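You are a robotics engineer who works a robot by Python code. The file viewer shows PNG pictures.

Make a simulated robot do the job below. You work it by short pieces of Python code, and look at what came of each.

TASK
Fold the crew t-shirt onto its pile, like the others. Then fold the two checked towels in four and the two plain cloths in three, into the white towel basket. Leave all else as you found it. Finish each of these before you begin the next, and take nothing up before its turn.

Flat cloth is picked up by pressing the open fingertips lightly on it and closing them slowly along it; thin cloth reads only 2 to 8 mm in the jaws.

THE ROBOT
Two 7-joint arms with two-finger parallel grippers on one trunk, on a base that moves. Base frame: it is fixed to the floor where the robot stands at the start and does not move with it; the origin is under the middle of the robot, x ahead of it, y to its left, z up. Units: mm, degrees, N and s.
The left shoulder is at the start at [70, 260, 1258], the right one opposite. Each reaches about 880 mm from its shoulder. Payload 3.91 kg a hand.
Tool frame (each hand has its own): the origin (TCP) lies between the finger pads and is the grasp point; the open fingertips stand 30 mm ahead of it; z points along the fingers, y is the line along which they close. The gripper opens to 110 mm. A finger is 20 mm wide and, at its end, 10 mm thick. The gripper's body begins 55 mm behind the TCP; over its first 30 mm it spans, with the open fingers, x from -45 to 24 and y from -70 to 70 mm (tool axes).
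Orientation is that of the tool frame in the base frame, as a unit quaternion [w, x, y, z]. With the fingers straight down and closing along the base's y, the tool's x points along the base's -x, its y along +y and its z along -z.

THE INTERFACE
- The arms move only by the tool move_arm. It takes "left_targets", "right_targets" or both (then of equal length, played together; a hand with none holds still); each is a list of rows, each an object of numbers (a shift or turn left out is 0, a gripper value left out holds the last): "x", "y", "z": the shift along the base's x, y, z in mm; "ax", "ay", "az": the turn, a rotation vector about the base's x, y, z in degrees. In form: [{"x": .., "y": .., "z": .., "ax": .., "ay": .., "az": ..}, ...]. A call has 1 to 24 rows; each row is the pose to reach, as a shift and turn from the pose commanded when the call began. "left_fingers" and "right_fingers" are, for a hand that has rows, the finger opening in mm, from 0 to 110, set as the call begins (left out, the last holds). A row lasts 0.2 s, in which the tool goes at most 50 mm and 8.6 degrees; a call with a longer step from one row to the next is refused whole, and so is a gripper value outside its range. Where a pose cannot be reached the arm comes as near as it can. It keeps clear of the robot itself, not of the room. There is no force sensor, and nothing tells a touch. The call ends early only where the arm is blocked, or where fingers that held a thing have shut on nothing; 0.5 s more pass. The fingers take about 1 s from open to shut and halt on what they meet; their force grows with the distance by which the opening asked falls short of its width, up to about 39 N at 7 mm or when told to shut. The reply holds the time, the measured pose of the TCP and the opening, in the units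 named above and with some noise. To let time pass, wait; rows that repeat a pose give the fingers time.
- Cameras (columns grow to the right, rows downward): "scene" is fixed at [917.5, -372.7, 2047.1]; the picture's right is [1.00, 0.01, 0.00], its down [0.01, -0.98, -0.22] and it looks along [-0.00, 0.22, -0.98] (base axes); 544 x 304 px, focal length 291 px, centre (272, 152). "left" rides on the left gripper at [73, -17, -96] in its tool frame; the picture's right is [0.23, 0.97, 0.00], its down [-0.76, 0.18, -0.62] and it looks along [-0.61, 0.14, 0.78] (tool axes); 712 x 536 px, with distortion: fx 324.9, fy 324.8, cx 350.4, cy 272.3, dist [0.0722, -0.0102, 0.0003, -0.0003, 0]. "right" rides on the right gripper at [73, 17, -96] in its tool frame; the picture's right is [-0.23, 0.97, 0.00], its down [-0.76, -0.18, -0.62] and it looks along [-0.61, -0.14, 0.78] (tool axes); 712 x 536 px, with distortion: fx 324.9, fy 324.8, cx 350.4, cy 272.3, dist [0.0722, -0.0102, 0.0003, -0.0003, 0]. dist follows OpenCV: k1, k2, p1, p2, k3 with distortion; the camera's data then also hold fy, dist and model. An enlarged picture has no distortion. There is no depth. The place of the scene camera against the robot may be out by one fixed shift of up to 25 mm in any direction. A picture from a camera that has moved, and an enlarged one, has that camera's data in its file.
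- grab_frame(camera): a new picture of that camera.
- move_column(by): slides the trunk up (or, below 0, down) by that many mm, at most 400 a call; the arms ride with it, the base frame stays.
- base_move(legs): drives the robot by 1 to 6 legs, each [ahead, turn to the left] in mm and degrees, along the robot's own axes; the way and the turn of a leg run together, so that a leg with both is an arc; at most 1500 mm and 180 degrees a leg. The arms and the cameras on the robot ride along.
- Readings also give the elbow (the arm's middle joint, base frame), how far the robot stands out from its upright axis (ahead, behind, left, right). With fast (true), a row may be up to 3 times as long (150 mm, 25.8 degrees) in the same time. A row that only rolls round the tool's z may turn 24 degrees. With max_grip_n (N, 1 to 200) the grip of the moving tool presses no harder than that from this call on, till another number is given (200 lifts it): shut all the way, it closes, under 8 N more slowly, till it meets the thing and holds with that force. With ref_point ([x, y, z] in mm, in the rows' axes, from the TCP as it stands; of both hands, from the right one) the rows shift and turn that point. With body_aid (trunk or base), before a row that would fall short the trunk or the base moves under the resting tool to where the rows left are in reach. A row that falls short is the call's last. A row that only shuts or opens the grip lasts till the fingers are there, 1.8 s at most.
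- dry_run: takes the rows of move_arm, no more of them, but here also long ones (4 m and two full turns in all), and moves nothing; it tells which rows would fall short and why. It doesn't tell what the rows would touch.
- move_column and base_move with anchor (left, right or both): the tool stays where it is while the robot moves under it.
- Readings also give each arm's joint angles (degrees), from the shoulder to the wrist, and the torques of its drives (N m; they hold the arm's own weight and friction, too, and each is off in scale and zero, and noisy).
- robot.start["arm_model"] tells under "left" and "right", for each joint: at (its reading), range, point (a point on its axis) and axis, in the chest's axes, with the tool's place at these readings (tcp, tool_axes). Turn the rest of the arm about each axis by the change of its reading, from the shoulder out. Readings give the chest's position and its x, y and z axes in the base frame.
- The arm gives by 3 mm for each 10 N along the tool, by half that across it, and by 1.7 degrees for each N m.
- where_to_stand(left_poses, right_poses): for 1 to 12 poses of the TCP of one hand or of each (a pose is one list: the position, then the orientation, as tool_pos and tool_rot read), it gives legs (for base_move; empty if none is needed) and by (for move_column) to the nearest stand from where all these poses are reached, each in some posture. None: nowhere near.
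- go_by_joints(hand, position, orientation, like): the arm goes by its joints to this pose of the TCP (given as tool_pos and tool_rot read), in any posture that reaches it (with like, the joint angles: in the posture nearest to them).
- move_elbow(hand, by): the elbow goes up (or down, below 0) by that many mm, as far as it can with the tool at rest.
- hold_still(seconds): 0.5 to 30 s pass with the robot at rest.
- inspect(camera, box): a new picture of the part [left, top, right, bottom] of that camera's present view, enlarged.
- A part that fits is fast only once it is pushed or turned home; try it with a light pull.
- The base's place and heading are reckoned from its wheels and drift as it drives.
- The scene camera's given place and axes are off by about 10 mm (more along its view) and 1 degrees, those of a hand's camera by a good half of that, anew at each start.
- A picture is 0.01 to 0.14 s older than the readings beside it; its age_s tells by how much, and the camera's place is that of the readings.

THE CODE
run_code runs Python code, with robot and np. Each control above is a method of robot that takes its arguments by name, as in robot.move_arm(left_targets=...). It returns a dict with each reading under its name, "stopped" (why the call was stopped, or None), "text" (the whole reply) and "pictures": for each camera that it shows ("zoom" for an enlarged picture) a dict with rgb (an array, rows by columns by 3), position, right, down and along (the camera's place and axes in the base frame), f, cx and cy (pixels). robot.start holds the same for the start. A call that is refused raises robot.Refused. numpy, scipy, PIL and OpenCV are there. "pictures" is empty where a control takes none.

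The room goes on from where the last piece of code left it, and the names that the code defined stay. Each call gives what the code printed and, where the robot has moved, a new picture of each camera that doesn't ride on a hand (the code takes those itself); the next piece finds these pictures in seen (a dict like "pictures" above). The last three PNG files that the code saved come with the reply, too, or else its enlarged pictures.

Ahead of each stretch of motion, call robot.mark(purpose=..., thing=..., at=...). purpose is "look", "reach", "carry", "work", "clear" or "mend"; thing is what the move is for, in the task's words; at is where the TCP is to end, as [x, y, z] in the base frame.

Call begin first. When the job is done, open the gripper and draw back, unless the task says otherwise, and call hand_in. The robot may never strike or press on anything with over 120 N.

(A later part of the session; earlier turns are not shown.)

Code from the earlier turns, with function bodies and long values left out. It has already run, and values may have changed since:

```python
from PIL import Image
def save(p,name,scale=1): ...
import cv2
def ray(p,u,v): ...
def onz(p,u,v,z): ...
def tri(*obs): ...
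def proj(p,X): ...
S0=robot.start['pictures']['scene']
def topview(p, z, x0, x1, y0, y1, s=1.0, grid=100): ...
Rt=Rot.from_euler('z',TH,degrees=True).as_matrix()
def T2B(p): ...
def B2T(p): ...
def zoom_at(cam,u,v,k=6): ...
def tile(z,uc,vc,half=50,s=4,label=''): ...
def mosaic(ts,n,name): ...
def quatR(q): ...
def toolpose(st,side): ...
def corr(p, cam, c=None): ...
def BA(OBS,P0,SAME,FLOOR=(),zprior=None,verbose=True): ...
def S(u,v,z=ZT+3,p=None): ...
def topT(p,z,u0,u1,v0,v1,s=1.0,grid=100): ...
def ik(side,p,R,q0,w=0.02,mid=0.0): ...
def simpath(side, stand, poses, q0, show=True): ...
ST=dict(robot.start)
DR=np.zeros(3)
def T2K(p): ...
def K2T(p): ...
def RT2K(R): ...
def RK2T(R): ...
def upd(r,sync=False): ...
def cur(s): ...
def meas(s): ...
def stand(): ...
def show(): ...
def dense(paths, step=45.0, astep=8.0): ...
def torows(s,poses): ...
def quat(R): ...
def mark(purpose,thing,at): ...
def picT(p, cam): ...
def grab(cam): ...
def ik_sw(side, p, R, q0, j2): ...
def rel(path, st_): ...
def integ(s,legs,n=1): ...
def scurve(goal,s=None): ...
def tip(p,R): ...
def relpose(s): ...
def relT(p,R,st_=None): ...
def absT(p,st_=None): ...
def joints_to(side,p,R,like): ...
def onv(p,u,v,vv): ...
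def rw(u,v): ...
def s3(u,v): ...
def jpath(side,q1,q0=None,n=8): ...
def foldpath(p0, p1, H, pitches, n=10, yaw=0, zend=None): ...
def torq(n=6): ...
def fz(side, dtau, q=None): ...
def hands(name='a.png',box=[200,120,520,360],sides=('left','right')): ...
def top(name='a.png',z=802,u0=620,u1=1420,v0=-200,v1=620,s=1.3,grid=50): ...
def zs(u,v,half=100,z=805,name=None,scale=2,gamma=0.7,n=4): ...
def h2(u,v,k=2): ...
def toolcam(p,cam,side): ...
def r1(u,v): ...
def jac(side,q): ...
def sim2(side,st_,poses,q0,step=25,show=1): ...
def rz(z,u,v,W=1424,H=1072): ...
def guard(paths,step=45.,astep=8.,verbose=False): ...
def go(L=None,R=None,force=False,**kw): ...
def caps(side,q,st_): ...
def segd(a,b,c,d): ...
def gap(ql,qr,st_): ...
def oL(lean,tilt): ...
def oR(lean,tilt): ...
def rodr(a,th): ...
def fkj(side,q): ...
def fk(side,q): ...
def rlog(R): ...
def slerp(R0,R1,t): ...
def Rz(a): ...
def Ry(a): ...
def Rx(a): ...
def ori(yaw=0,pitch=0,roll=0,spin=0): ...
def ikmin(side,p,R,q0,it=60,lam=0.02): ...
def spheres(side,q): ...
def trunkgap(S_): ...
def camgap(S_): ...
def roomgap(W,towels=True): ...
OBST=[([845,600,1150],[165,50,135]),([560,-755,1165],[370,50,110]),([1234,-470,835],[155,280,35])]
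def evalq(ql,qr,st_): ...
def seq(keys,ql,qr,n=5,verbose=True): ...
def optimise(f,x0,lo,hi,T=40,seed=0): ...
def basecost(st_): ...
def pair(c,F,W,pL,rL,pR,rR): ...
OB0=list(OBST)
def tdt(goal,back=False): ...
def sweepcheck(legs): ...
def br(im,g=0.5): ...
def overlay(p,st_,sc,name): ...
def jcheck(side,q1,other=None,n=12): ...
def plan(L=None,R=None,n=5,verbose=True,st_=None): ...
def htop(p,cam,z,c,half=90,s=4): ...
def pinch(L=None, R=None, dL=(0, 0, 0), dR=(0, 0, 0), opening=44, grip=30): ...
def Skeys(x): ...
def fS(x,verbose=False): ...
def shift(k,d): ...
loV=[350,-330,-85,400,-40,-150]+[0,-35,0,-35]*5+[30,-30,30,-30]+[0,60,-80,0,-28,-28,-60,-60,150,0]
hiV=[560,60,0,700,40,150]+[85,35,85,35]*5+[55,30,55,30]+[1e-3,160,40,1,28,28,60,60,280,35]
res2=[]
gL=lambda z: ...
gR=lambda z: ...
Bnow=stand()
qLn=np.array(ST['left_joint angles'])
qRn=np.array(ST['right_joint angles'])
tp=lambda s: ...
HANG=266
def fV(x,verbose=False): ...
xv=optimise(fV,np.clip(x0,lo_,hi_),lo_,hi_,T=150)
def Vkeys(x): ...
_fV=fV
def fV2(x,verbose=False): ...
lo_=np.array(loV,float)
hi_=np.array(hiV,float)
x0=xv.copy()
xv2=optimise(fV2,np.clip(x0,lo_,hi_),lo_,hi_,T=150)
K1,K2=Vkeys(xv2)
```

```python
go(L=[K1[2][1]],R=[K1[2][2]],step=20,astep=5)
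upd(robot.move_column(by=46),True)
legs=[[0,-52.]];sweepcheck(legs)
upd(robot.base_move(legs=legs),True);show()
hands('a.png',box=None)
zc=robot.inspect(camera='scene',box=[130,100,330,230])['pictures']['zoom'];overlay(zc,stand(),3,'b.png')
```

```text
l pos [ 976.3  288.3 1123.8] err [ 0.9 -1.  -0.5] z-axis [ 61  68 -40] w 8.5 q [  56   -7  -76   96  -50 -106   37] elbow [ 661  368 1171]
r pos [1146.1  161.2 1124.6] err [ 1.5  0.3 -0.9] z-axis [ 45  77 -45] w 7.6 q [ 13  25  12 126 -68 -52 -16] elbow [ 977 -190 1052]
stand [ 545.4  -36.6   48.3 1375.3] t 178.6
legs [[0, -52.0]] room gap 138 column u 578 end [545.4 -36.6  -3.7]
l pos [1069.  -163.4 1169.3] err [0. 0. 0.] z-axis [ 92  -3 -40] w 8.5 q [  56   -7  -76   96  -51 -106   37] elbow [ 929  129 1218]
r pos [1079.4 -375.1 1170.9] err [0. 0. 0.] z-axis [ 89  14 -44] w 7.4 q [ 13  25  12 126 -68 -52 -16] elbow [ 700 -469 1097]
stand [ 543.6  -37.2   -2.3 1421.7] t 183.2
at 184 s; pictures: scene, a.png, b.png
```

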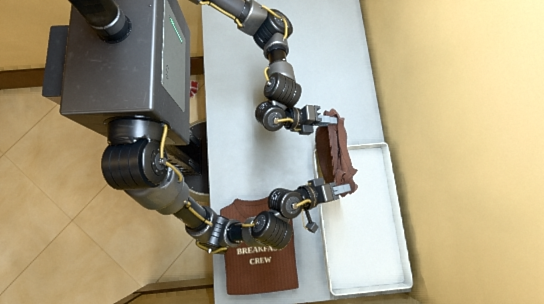

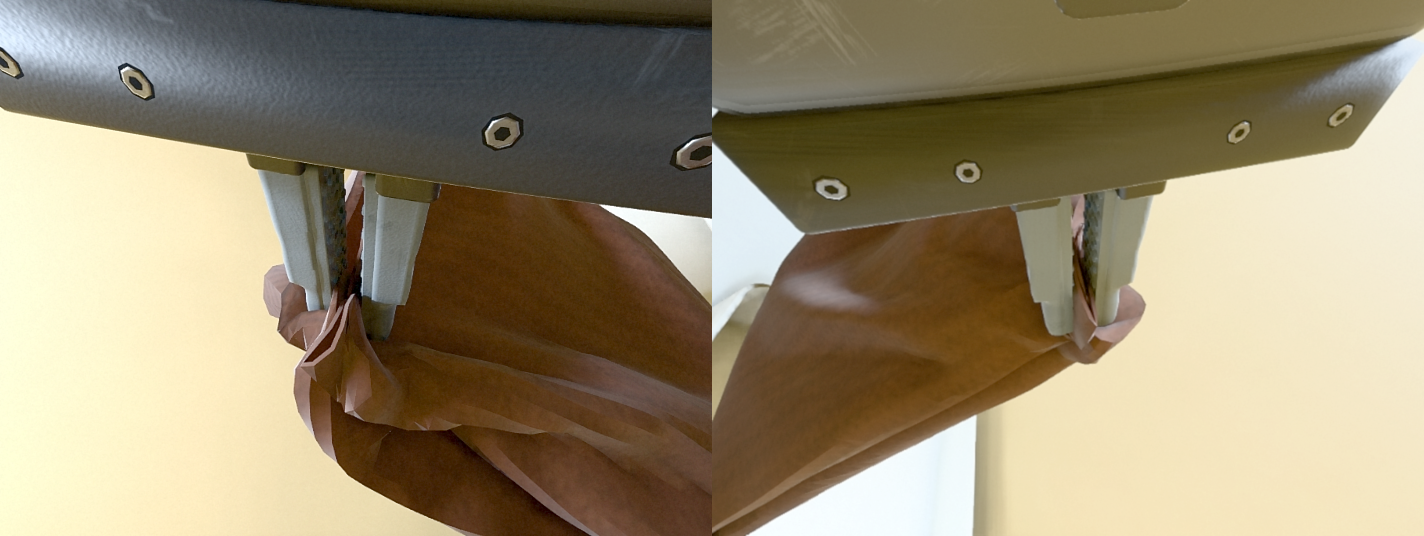

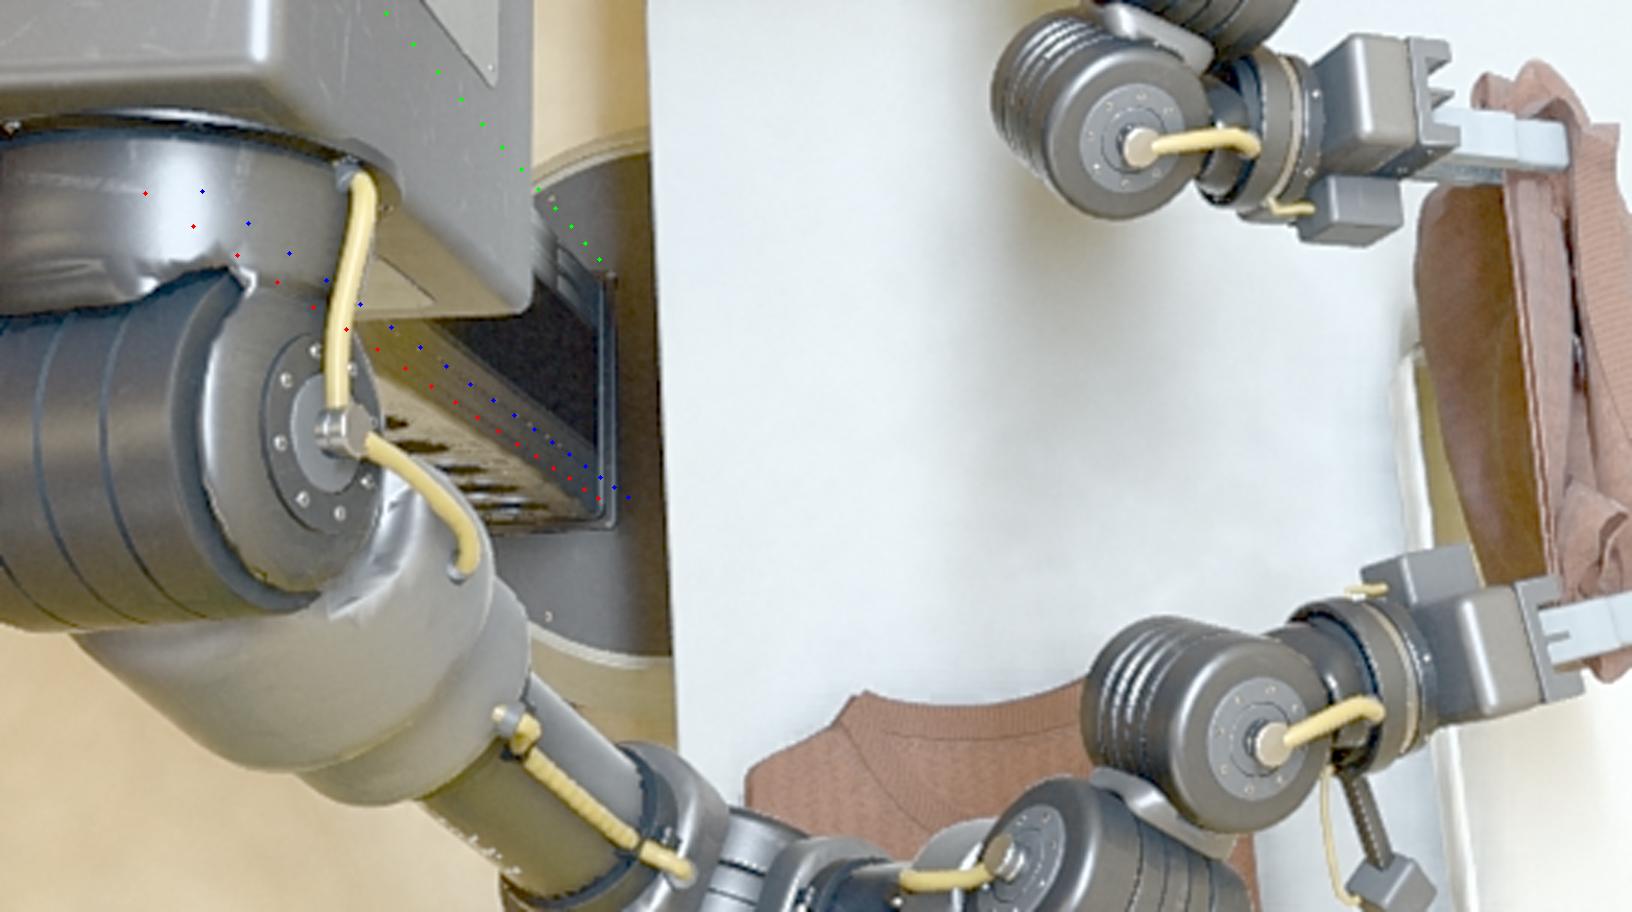

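```python
def fingerov(side,s=4,half=60):
    p,R=meas(side);w=ST[side+'_width']/2;St=picT(S0,'scene');c=proj(St,p+10*R[:,2])[0]
    z=zoom_at('scene',c[0],c[1]);zt=picT(z,'scene');uc,vc=proj(zt,p+5*R[:,2])[0]
    t=tile(z,uc,vc,half,s,side);u0=int(round(uc))-half;v0=int(round(vc))-half
    for sy in (-1,1):
        for zz,col in ((30,(255,0,0)),(5,(0,0,255))):
            P_=[p+R@[x,sy*y,zz] for x,y in ((-10,w),(10,w),(10,w+9),(-10,w+9))]
            uv=(proj(zt,P_)-[u0,v0])*s+(s-1)/2
            cv2.polylines(t,[np.round(uv).astype('int32')],True,col,1)
    print(side,'mm per shown px',round(float(np.linalg.norm(p-zt['position'])*abs((p-zt['position'])@zt['along'])/np.linalg.norm(p-zt['position'])/zt['f']/s),3))
    return t
mosaic([fingerov('left',5,70),fingerov('right',5,70)],2,'a.png')
top('c.png',z=870,u0=1000,u1=1450,v0=-770,v1=-100,s=1.3);
```

```text
left mm per shown px 0.103
right mm per shown px 0.096
at 184 s; pictures: a.png, c.png
```

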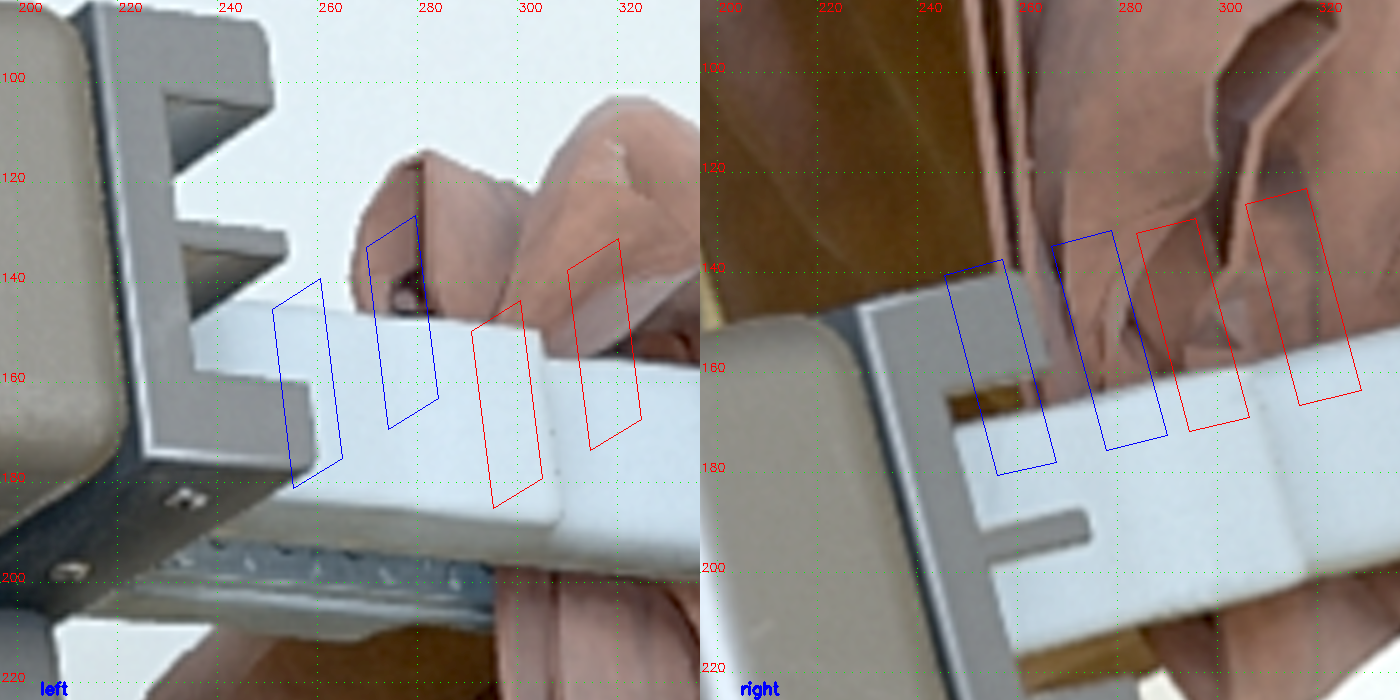

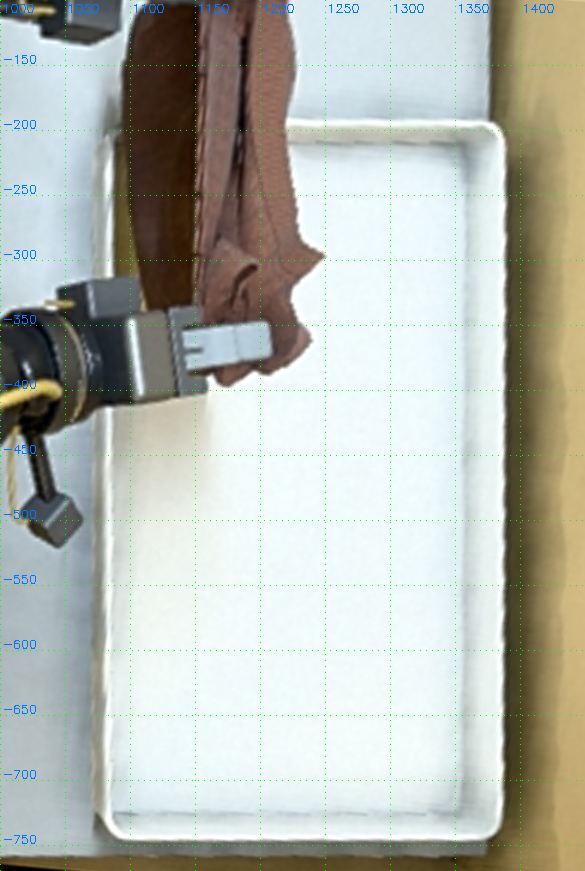

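```python
mosaic([fingerov('left',3.5,110),fingerov('right',3.5,110)],2,'a.png')
```

```text
Traceback (most recent call last):
  File "code97", line 1, in <module>
    mosaic([fingerov('left',3.5,110),fingerov('right',3.5,110)],2,'a.png')
            ~~~~~~~~^^^^^^^^^^^^^^^^
  File "code96", line 4, in fingerov
    t=tile(z,uc,vc,half,s,side);u0=int(round(uc))-half;v0=int(round(vc))-half
  File "code8", line 11, in tile
    t=cv2.warpAffine(im,M,(2*half*s,2*half*s),flags=cv2.INTER_CUBIC)
cv2.error: OpenCV(4.12.0) :-1: error: (-5:Bad argument) in function 'warpAffine'
> Overload resolution failed:
>  - Can't parse 'dsize'. Sequence item with index 0 has a wrong type
>  - Can't parse 'dsize'. Sequence item with index 0 has a wrong type
at 184 s; pictures: 400_zoom.png
```

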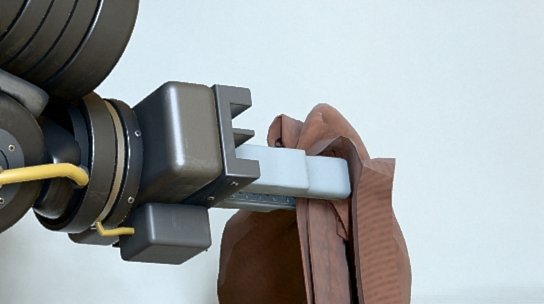

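```python
mosaic([fingerov('left',3,120),fingerov('right',3,120)],2,'a.png')
```

```text
left mm per shown px 0.172
right mm per shown px 0.16
at 184 s; pictures: a.png
```

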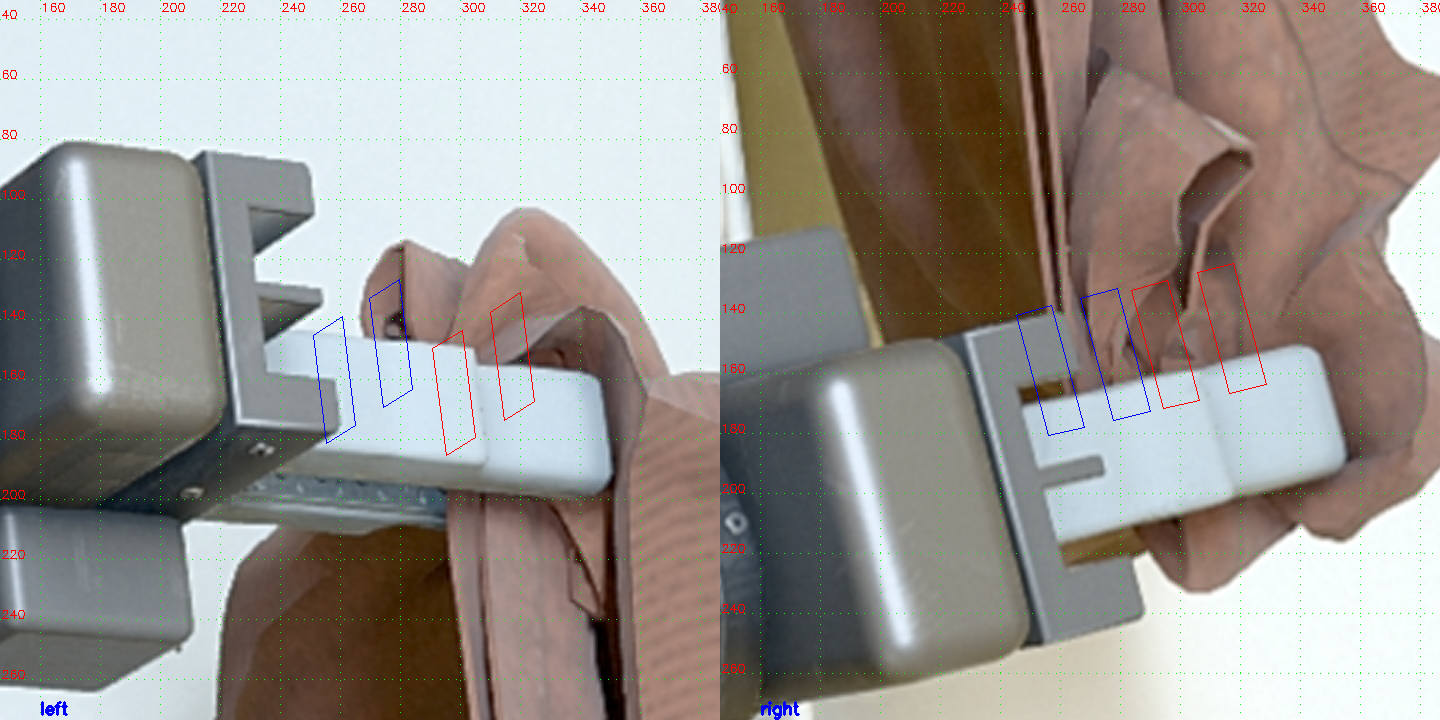

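```python
DR[:2]-=T2B([12,-15,0])[:2]
print(stand())
Cst=np.array([532,-37,-62,stand()[3]]);W_=np.linalg.norm(tp('left')-tp('right'));print(W_)
def F1(x,v=-672,z=1178): return pair((832,v,z),-90,W_,*x[:4])
def fF(x,verbose=False):
    a,b=F1(x);s0=stand();ra,rb=rel([a],Cst)[0],rel([b],Cst)[0]
    c1,o1=seq([(s0,cur('left'),cur('right')),(s0,ra,rb)],np.array(ST['left_joint angles']),np.array(ST['right_joint angles']),n=8,verbose=verbose)
    OBST[1]=([560,-790,1165],[370,50,110])
    c2,o2=seq([(Cst,a,b),(Cst,*pair((832,-700,868+HANG),-90,W_,*x[:4])),(Cst,*pair((832,-580,1000),-90,W_,*x[4:8])),(Cst,*pair((832,-718+HANG,885),-90,W_,*x[8:12])),(Cst,*pair((832,-718+HANG+60,890),-90,W_,x[8]-8,x[9],x[10]-8,x[11]))],*o1[-1],n=7,verbose=verbose)
    OBST[1]=OB0[1]
    return c1+c2+0.1*np.abs(x[1::2]).sum()+0.25*(abs(x[9])+abs(x[11]))+0.3*(110-x[8]-x[10])
xF=optimise(fF,xv2[18:30],[0,-35,0,-35]*2+[30,-30,30,-30],[85,35,85,35]*2+[55,30,55,30],T=50);print(np.round(xF));fF(xF,True)
a,b=F1(xF);ra,rb=rel([a],Cst),rel([b],Cst)
go(L=ra,R=rb,step=20,astep=5,dry=True)
# the lay-down, as seen from here
seqL=ra+rel([pair((832,-700,868+HANG),-90,W_,*xF[:4])[0],pair((832,-580,1000),-90,W_,*xF[4:8])[0],pair((832,-718+HANG,885),-90,W_,*xF[8:12])[0]],Cst)
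seqR=rb+rel([pair((832,-700,868+HANG),-90,W_,*xF[:4])[1],pair((832,-580,1000),-90,W_,*xF[4:8])[1],pair((832,-718+HANG,885),-90,W_,*xF[8:12])[1]],Cst)
go(L=seqL,R=seqR,step=30,dry=True);
```

```text
[ 555.6  -52.2   -2.3 1421.7]
206.6900883296924
evals 1253 cost 4.2
[60.  0. 55. 12. 54. -0. 34.  2. 55.  0. 55.  5.]
[ 556  -52   -2 1422] L [  55   -7  -76   96  -51 -107   37] R [ 13  25  12 127 -68 -52 -16] {'gap': 134, 'trunk': 37, 'cam': 15, 'room': 160, 'lim': 8, 'j4': 95} err 0 jump 0
[ 556  -52   -2 1422] L [  89   24 -107   87  -18  -30   19] R [  44   11  -40  106  -44 -101   11] {'gap': 129, 'trunk': 49, 'cam': 5, 'room': 94, 'lim': 13, 'j4': 87} err 0 jump 13
[ 532  -37  -62 1422] L [  89   24 -107   87  -18  -30   19] R [  44   11  -40  106  -44 -101   11] {'gap': 140, 'trunk': 76, 'cam': 5, 'room': 62, 'lim': 13, 'j4': 87} err 0 jump 0
[ 532  -37  -62 1422] L [  84   19 -109   77  -12  -26   16] R [ 50  17 -53  98 -43 -91  23] {'gap': 140, 'trunk': 78, 'cam': 7, 'room': 34, 'lim': 15, 'j4': 76} err 0 jump 2
[ 532  -37  -62 1422] L [  73   28 -118   89    2  -34    7] R [  31    3  -41   93  -41 -103   16] {'gap': 119, 'trunk': 57, 'cam': 5, 'room': 50, 'lim': 12, 'j4': 79} err 0 jump 3
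[ 532  -37  -62 1422] L [  58   33 -128   90   32  -34  -11] R [  42    0 -102   81  -33 -103   64] {'gap': 114, 'trunk': 48, 'cam': 12, 'room': 76, 'lim': 11, 'j4': 81} err 0 jump 9
[ 532  -37  -62 1422] L [  61   39 -130  102   25  -40  -11] R [  35    0  -94   88  -33 -107   58] {'gap': 117, 'trunk': 47, 'cam': 32, 'room': 79, 'lim': 8, 'j4': 82} err 0 jump 1
left q min [  57.   -5. -106.   87.  -54. -103.   19.] max [ 88.  24. -75. 100. -18. -31.  42.] end [  88.   24. -106.   87.  -18.  -31.   19.] elbow [ 950.  131. 1222.] [1007.  318. 1402.]
right q min [  15.   11.  -41.  106.  -68. -101.  -16.] max [ 44.  23.   9. 127. -42. -57.  10.] end [  44.   11.  -41.  106.  -42. -101.   10.] elbow [ 725. -473. 1090.] [ 892. -380. 1170.]
14 rows; every row is in reach
left q min [  57.   -3. -128.   77.  -54. -100.  -11.] max [ 89.  33. -75. 100.  32. -26.  42.] end [  58.   33. -128.   90.   32.  -34.  -11.] elbow [ 912.  141. 1226.] [1007.  381. 1405.]
right q min [  16.   -0. -102.   81.  -68. -103.  -15.] max [ 50.  22.   8. 127. -35. -60.  65.] end [  41.   -0. -102.   81.  -35. -103.   65.] elbow [ 732. -466. 1089.] [ 906. -293. 1199.]
24 rows; every row is in reach
at 184 s; pictures: scene
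```

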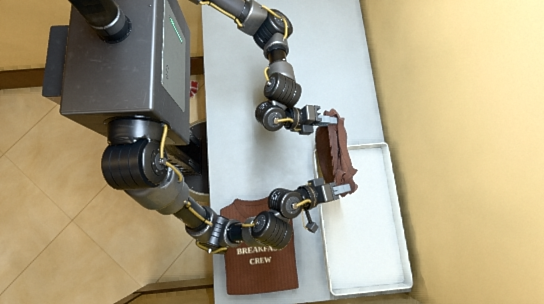

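```python
up=lambda k,dz:(k[0]+[0,0,dz],k[1])
go(L=[up(cur('left'),15)]+ra,R=[up(cur('right'),15)]+rb,step=22,astep=5)
legs=[[-27.,-57.]];sweepcheck(legs)
upd(robot.base_move(legs=legs),True);show()
mosaic([fingerov('left',3,120),fingerov('right',3,120)],2,'a.png')
hands('b.png',box=None)
zc=robot.inspect(camera='scene',box=[130,100,330,230])['pictures']['zoom'];overlay(zc,stand(),3,'c.png')
```

```text
right q min [  15.    0.  -23.  102.  -84. -106.   -9.] max [ 41.  28.  10. 128. -72. -52.  27.] end [  41.    0.  -23.  102.  -78. -106.   27.] elbow [ 725. -501. 1099.] [ 885. -315. 1155.]
GUARD ['right at a joint limit']
Traceback (most recent call last):
  File "code100", line 2, in <module>
    go(L=[up(cur('left'),15)]+ra,R=[up(cur('right'),15)]+rb,step=22,astep=5)
    ~~^^^^^^^^^^^^^^^^^^^^^^^^^^^^^^^^^^^^^^^^^^^^^^^^^^^^^^^^^^^^^^^^^^^^^^
  File "code62", line 24, in go
    if not force and not kw.get('dry'): raise RuntimeError('guard')
                                        ^^^^^^^^^^^^^^^^^^^^^^^^^^^
RuntimeError: guard
at 184 s; pictures: none, as the robot has not moved
```

```python
go(L=ra,R=rb,step=20,astep=5)
legs=[[-27.,-57.]];g,col=sweepcheck(legs);assert g>30 and col<615
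upd(robot.base_move(legs=legs),True);show()
mosaic([fingerov('left',3,120),fingerov('right',3,120)],2,'a.png')
hands('b.png',box=None)
zc=robot.inspect(camera='scene',box=[130,100,330,230])['pictures']['zoom'];overlay(zc,stand(),3,'c.png')
```

```text
l pos [1286.    -9.8 1192.7] err [ 1.   1.6 -0.4] z-axis [ 75 -43 -50] w 8.5 q [  88   24 -105   87  -19  -30   18] elbow [ 996  319 1398]
r pos [1180.6 -193.4 1194.8] err [1.4 2.5 0. ] z-axis [ 79 -23 -56] w 7.4 q [  46   13  -46  106  -31 -100    4] elbow [ 894 -392 1179]
stand [ 555.6  -52.2   -2.3 1422. ] t 187.5
legs [[-27.0, -57.0]] room gap 34 column u 598 end [533.4 -39.  -59.3]
l pos [ 980.5 -616.2 1193.1] err [0. 0. 0.] z-axis [  7 -86 -50] w 8.5 q [  87   24 -105   87  -19  -31   18] elbow [1087 -192 1398]
r pos [ 769.4 -633.9 1195.1] err [0. 0. 0.] z-axis [ 26 -79 -56] w 7.1 q [  46   13  -46  106  -31 -100    4] elbow [ 444 -512 1179]
stand [ 531.8  -38.2  -57.7 1422. ] t 190.7
left mm per shown px 0.148
right mm per shown px 0.145
at 192 s; pictures: scene, a.png, b.png, c.png
```

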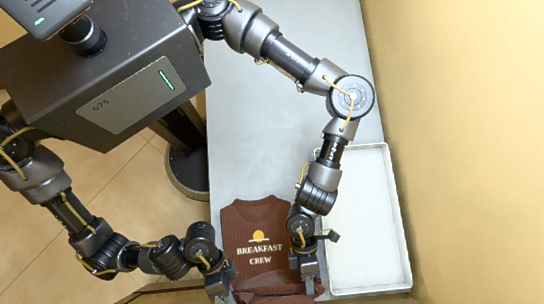

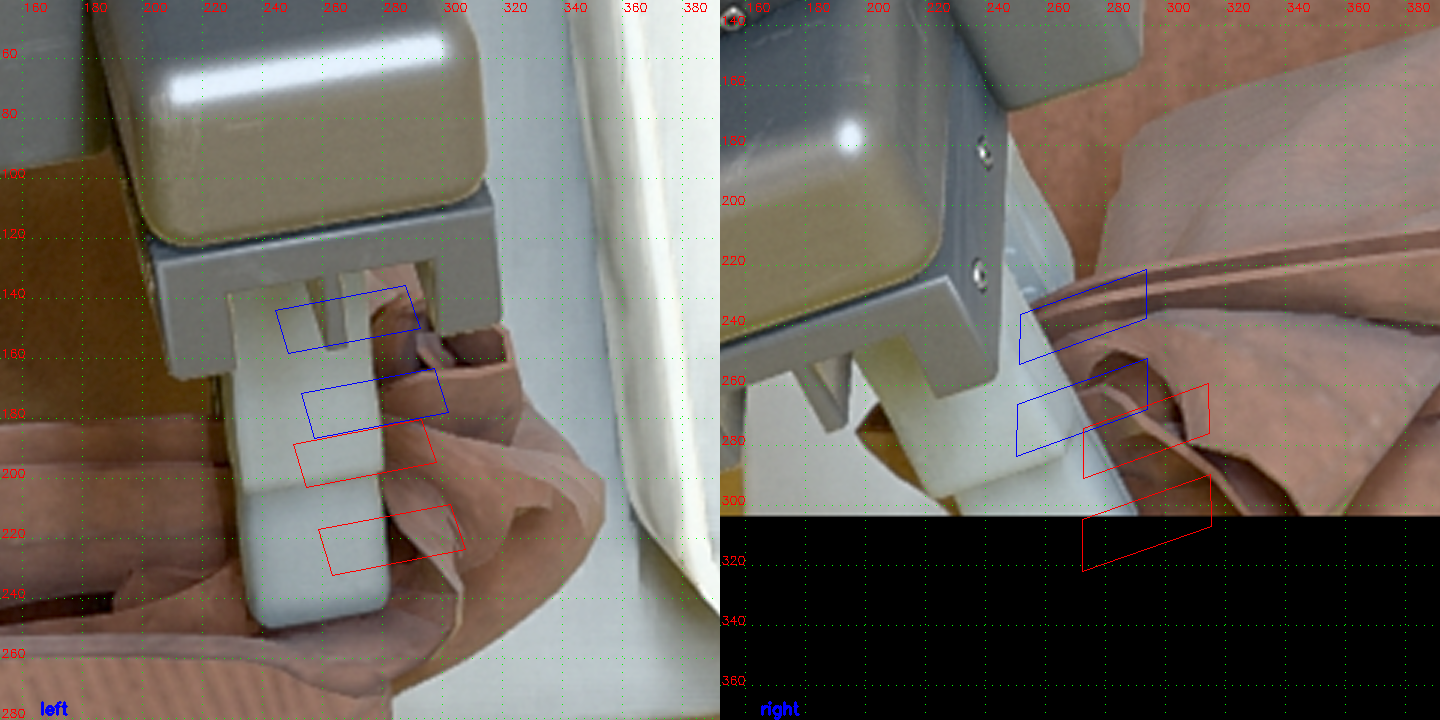

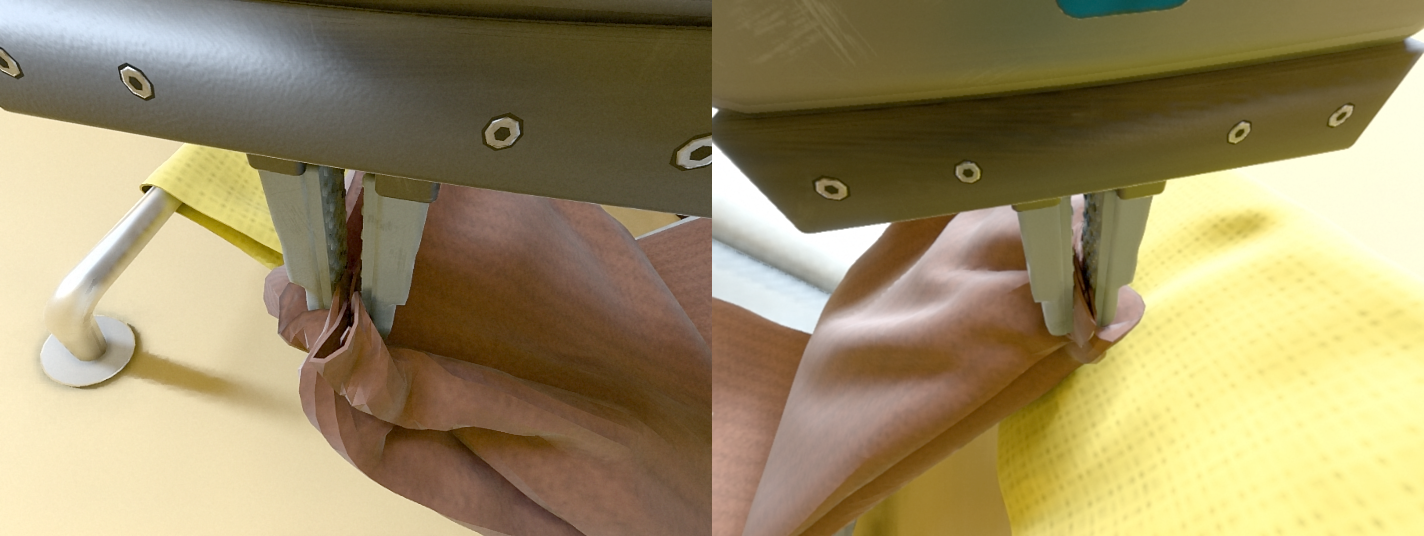

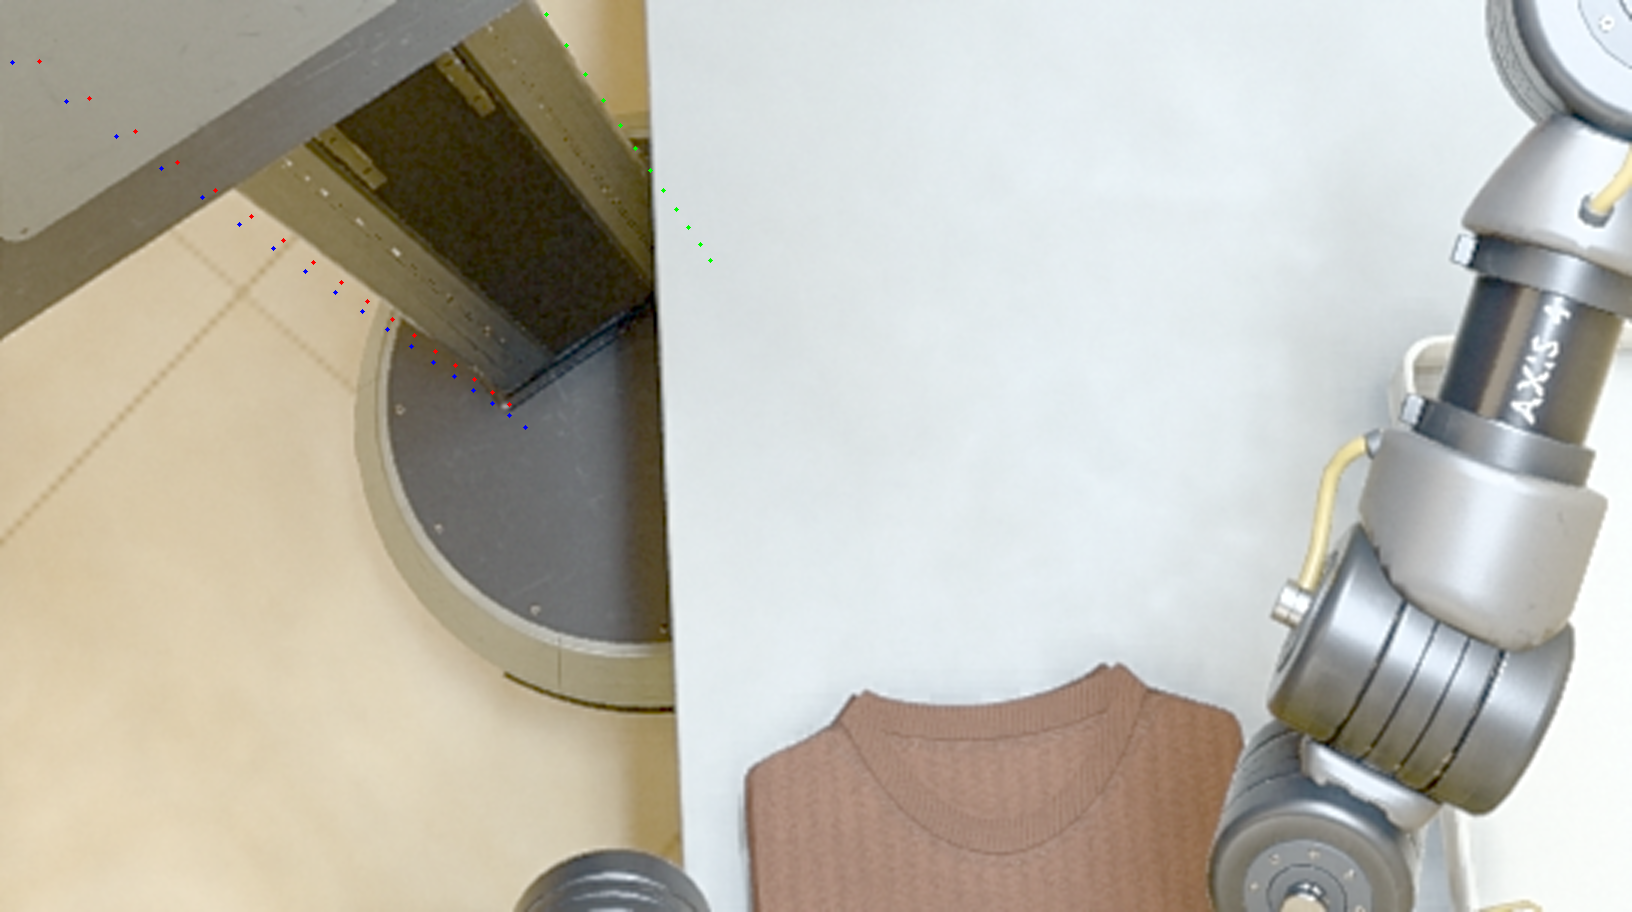

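```python
import inspect as _i
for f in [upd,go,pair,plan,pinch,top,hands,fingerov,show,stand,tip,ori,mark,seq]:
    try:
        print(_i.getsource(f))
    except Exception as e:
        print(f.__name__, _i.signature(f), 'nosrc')
show()
print(DR, HANG, W_, xF)
```

```text
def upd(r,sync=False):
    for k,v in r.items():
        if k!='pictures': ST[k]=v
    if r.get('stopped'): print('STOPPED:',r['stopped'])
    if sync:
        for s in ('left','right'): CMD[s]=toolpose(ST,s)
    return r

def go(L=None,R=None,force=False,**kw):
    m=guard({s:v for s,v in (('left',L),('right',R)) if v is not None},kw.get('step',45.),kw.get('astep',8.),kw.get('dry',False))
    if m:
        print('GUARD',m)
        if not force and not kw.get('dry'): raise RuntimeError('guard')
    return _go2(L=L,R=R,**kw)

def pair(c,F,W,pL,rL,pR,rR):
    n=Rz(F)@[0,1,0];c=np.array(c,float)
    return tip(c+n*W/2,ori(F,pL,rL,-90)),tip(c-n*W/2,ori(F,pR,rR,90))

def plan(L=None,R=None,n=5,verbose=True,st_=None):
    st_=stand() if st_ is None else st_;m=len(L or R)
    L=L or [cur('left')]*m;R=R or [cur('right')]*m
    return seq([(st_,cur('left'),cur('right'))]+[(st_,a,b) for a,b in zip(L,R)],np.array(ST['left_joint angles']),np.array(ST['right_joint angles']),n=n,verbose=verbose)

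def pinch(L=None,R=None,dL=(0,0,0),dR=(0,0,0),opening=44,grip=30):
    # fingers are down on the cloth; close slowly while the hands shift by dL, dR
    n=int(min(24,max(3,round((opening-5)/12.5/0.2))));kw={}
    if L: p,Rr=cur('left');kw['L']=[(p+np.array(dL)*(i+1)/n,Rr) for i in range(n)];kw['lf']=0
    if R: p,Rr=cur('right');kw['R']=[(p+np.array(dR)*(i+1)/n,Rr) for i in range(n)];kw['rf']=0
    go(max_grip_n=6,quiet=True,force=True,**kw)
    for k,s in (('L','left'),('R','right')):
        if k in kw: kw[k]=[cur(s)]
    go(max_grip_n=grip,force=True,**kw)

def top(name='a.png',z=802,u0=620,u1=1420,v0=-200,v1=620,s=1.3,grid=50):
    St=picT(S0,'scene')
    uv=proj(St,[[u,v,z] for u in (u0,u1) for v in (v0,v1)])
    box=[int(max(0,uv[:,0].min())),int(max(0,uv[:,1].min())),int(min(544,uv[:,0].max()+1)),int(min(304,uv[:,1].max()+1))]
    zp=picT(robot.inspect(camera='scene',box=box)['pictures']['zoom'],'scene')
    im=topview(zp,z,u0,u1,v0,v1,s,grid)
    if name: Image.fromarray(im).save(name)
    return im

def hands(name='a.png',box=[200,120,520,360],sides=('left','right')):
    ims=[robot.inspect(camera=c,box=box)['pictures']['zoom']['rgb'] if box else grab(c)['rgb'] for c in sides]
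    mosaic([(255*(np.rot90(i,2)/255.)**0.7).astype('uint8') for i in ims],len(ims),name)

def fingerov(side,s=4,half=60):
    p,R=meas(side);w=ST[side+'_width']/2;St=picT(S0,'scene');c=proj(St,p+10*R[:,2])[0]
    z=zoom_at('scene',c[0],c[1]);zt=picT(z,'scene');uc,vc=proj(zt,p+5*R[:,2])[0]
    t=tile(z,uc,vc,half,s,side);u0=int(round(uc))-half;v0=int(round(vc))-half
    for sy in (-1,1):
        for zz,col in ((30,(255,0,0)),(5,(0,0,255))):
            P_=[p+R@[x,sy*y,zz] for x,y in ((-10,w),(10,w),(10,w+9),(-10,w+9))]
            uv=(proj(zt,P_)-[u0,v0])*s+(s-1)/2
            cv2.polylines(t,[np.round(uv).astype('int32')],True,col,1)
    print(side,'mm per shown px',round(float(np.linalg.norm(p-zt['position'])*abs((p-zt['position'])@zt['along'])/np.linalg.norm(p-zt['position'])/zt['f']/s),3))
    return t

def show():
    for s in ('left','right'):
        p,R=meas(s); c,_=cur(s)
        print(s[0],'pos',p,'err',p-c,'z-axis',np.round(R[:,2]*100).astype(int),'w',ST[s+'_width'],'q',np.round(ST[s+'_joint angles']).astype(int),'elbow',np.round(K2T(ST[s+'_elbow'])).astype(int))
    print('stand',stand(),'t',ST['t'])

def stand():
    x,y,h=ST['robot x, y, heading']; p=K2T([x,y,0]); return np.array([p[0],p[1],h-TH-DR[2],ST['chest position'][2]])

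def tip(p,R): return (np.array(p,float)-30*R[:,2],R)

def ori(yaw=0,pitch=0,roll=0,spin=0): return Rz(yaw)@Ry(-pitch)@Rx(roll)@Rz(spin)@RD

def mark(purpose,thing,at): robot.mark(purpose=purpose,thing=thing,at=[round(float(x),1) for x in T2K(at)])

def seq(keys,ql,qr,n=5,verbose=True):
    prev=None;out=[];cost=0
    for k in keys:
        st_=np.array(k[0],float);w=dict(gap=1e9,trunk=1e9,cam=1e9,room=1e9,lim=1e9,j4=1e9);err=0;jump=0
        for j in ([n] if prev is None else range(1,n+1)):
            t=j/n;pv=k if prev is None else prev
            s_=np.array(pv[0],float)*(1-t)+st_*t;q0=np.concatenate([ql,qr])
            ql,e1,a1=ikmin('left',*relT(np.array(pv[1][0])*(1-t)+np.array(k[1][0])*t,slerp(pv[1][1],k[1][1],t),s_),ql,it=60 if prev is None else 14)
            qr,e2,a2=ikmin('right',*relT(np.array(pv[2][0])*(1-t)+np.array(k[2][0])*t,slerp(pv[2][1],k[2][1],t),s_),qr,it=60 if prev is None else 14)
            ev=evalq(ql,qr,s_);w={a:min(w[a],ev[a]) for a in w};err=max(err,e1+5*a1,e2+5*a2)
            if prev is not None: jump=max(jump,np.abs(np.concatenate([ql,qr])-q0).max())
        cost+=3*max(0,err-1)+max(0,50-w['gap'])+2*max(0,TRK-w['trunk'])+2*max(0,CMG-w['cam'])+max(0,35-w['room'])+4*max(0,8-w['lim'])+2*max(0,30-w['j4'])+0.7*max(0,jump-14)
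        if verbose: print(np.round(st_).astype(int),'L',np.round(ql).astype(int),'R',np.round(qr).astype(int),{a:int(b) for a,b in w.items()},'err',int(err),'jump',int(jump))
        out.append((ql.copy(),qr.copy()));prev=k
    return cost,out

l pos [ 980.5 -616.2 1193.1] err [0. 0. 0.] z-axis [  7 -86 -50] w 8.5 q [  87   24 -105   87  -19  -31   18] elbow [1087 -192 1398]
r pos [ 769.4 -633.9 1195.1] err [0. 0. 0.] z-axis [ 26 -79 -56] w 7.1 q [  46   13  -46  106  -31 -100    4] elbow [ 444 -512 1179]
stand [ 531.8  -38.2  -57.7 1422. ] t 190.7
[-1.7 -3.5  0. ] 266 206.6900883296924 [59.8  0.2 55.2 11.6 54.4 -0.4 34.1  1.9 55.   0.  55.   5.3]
at 192 s; pictures: none, as the robot has not moved
```

```python
Image.fromarray(cv2.resize(grab('scene')['rgb'],None,fx=2,fy=2,interpolation=cv2.INTER_CUBIC)).save('a.png')
hands('b.png',None)
mosaic([fingerov('left',3,120),fingerov('right',3,120)],2,'c.png')
```

```text
left mm per shown px 0.148
right mm per shown px 0.145
at 192 s; pictures: a.png, b.png, c.png
```

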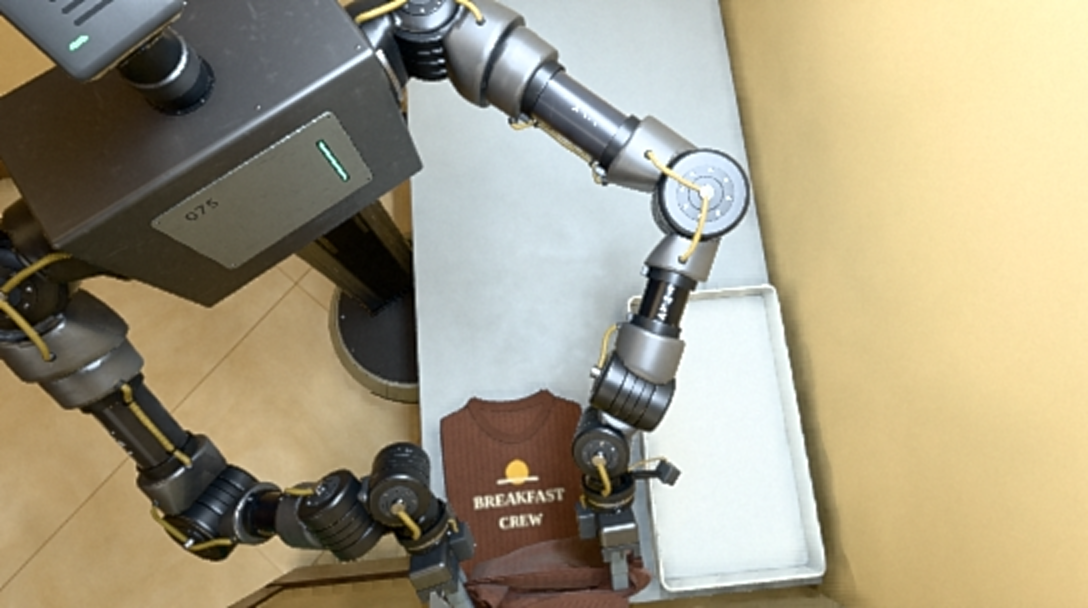

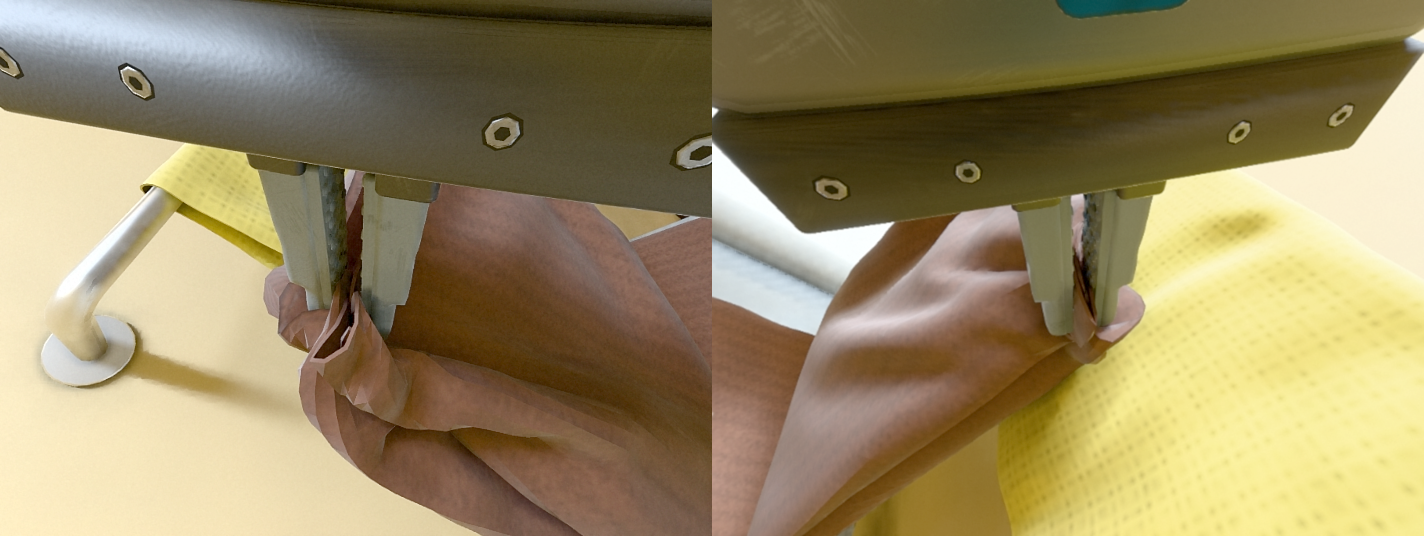

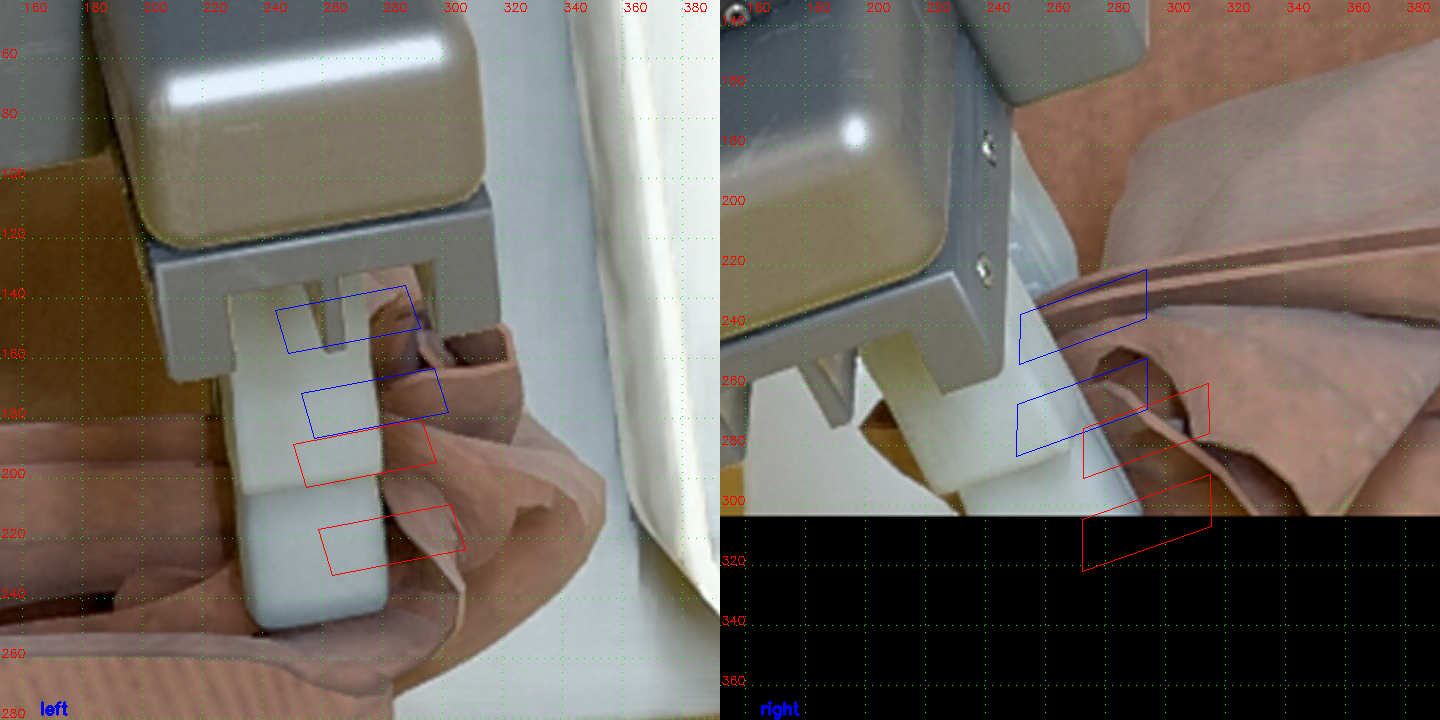

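```python
def fixdrift(dh=0,du=0,dv=0):
    s=stand();x,y,h=ST['robot x, y, heading']
    DR[2]-=dh
    k=Rz(DR[2])@Rt@np.array([s[0]+du,s[1]+dv,0.])
    DR[0]=x-k[0];DR[1]=y-k[1]
DR=np.array(DR,float)
fixdrift(-1.1)
show()
mosaic([fingerov('left',3,120),fingerov('right',3,120)],2,'c.png')
K=[pair((832,-700,868+HANG),-90,W_,*xF[:4]),pair((832,-580,1000),-90,W_,*xF[4:8]),pair((832,-718+HANG,885),-90,W_,*xF[8:12])]
c,_=plan([k[0] for k in K],[k[1] for k in K]);print(c)
print(tp('left'),tp('right'))
print(OBST)
```

```text
l pos [ 969.4 -624.7 1193.1] err [0. 0. 0.] z-axis [  5 -86 -50] w 8.5 q [  87   24 -105   87  -19  -31   18] elbow [1084 -202 1398]
r pos [ 758.  -638.3 1195.1] err [0. 0. 0.] z-axis [ 25 -79 -56] w 7.1 q [  46   13  -46  106  -31 -100    4] elbow [ 434 -510 1179]
stand [ 531.8  -38.2  -58.8 1422. ] t 190.7
left mm per shown px 0.147
right mm per shown px 0.145
[ 532  -38  -59 1422] L [  87   24 -105   87  -19  -31   18] R [  46   13  -46  106  -31 -100    4] {'gap': 139, 'trunk': 82, 'cam': 3, 'room': 36, 'lim': 14, 'j4': 86} err 0 jump 0
[ 532  -38  -59 1422] L [  83   15 -107   72  -13  -24   13] R [ 47  22 -53 103 -30 -93  13] {'gap': 140, 'trunk': 85, 'cam': 5, 'room': 0, 'lim': 16, 'j4': 72} err 0 jump 3
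[ 532  -38  -59 1422] L [  72   24 -115   86    0  -32    6] R [  30    8  -44   98  -26 -103    7] {'gap': 119, 'trunk': 68, 'cam': 0, 'room': 22, 'lim': 11, 'j4': 76} err 0 jump 4
[ 532  -38  -59 1422] L [  57   31 -126   88   28  -32  -11] R [  42    3 -104   84  -23 -105   58] {'gap': 114, 'trunk': 55, 'cam': 8, 'room': 76, 'lim': 10, 'j4': 84} err 0 jump 13
60.792331395321156
[ 970.9 -650.6 1178. ] [ 765.3 -662.1 1178.3]
[([845, 600, 1150], [165, 50, 135]), ([560, -755, 1165], [370, 50, 110]), ([1234, -470, 835], [155, 280, 35])]
at 192 s; pictures: c.png
```

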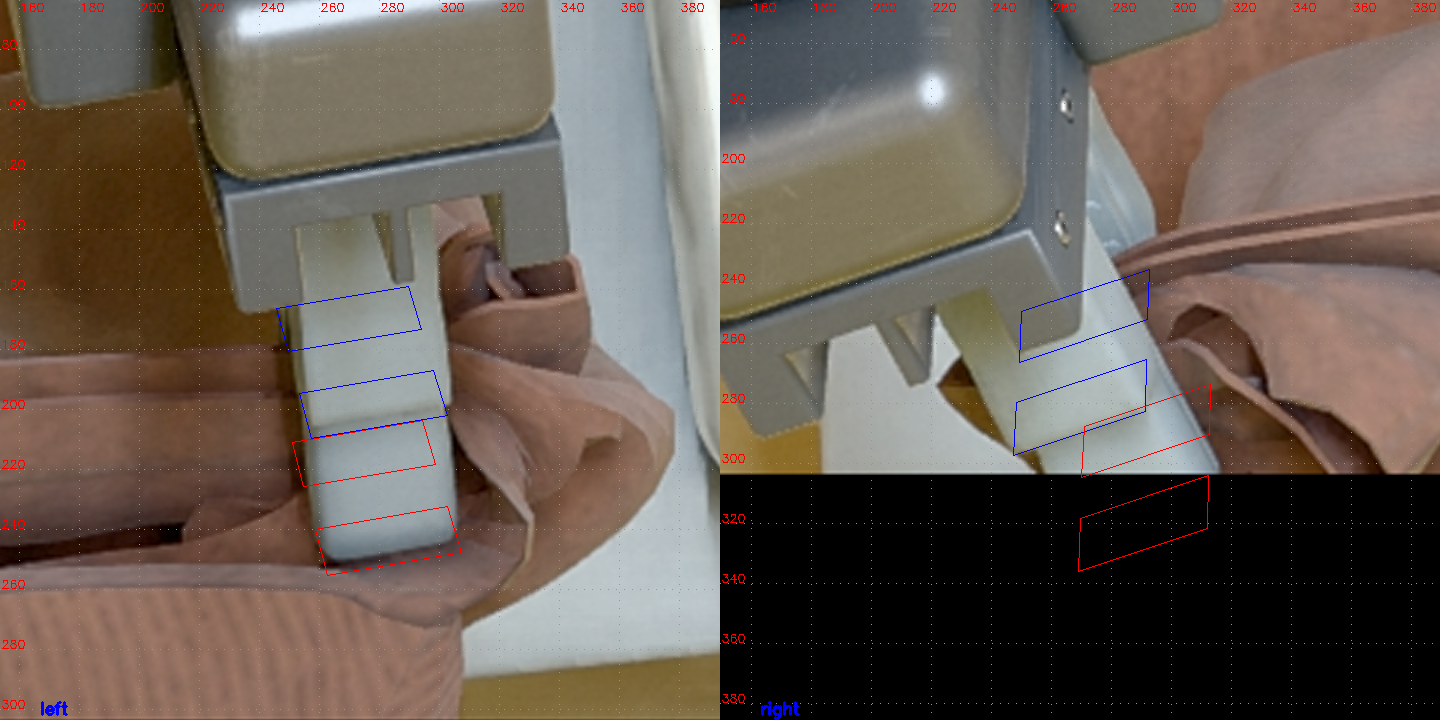

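```python
a=zs(840,-600,170,z=905,scale=2)
Image.fromarray(a).save('a.png')
a=zs(840,-540,200,z=855,scale=2)
Image.fromarray(a).save('b.png')
```

```text
at 192 s; pictures: a.png, b.png
```

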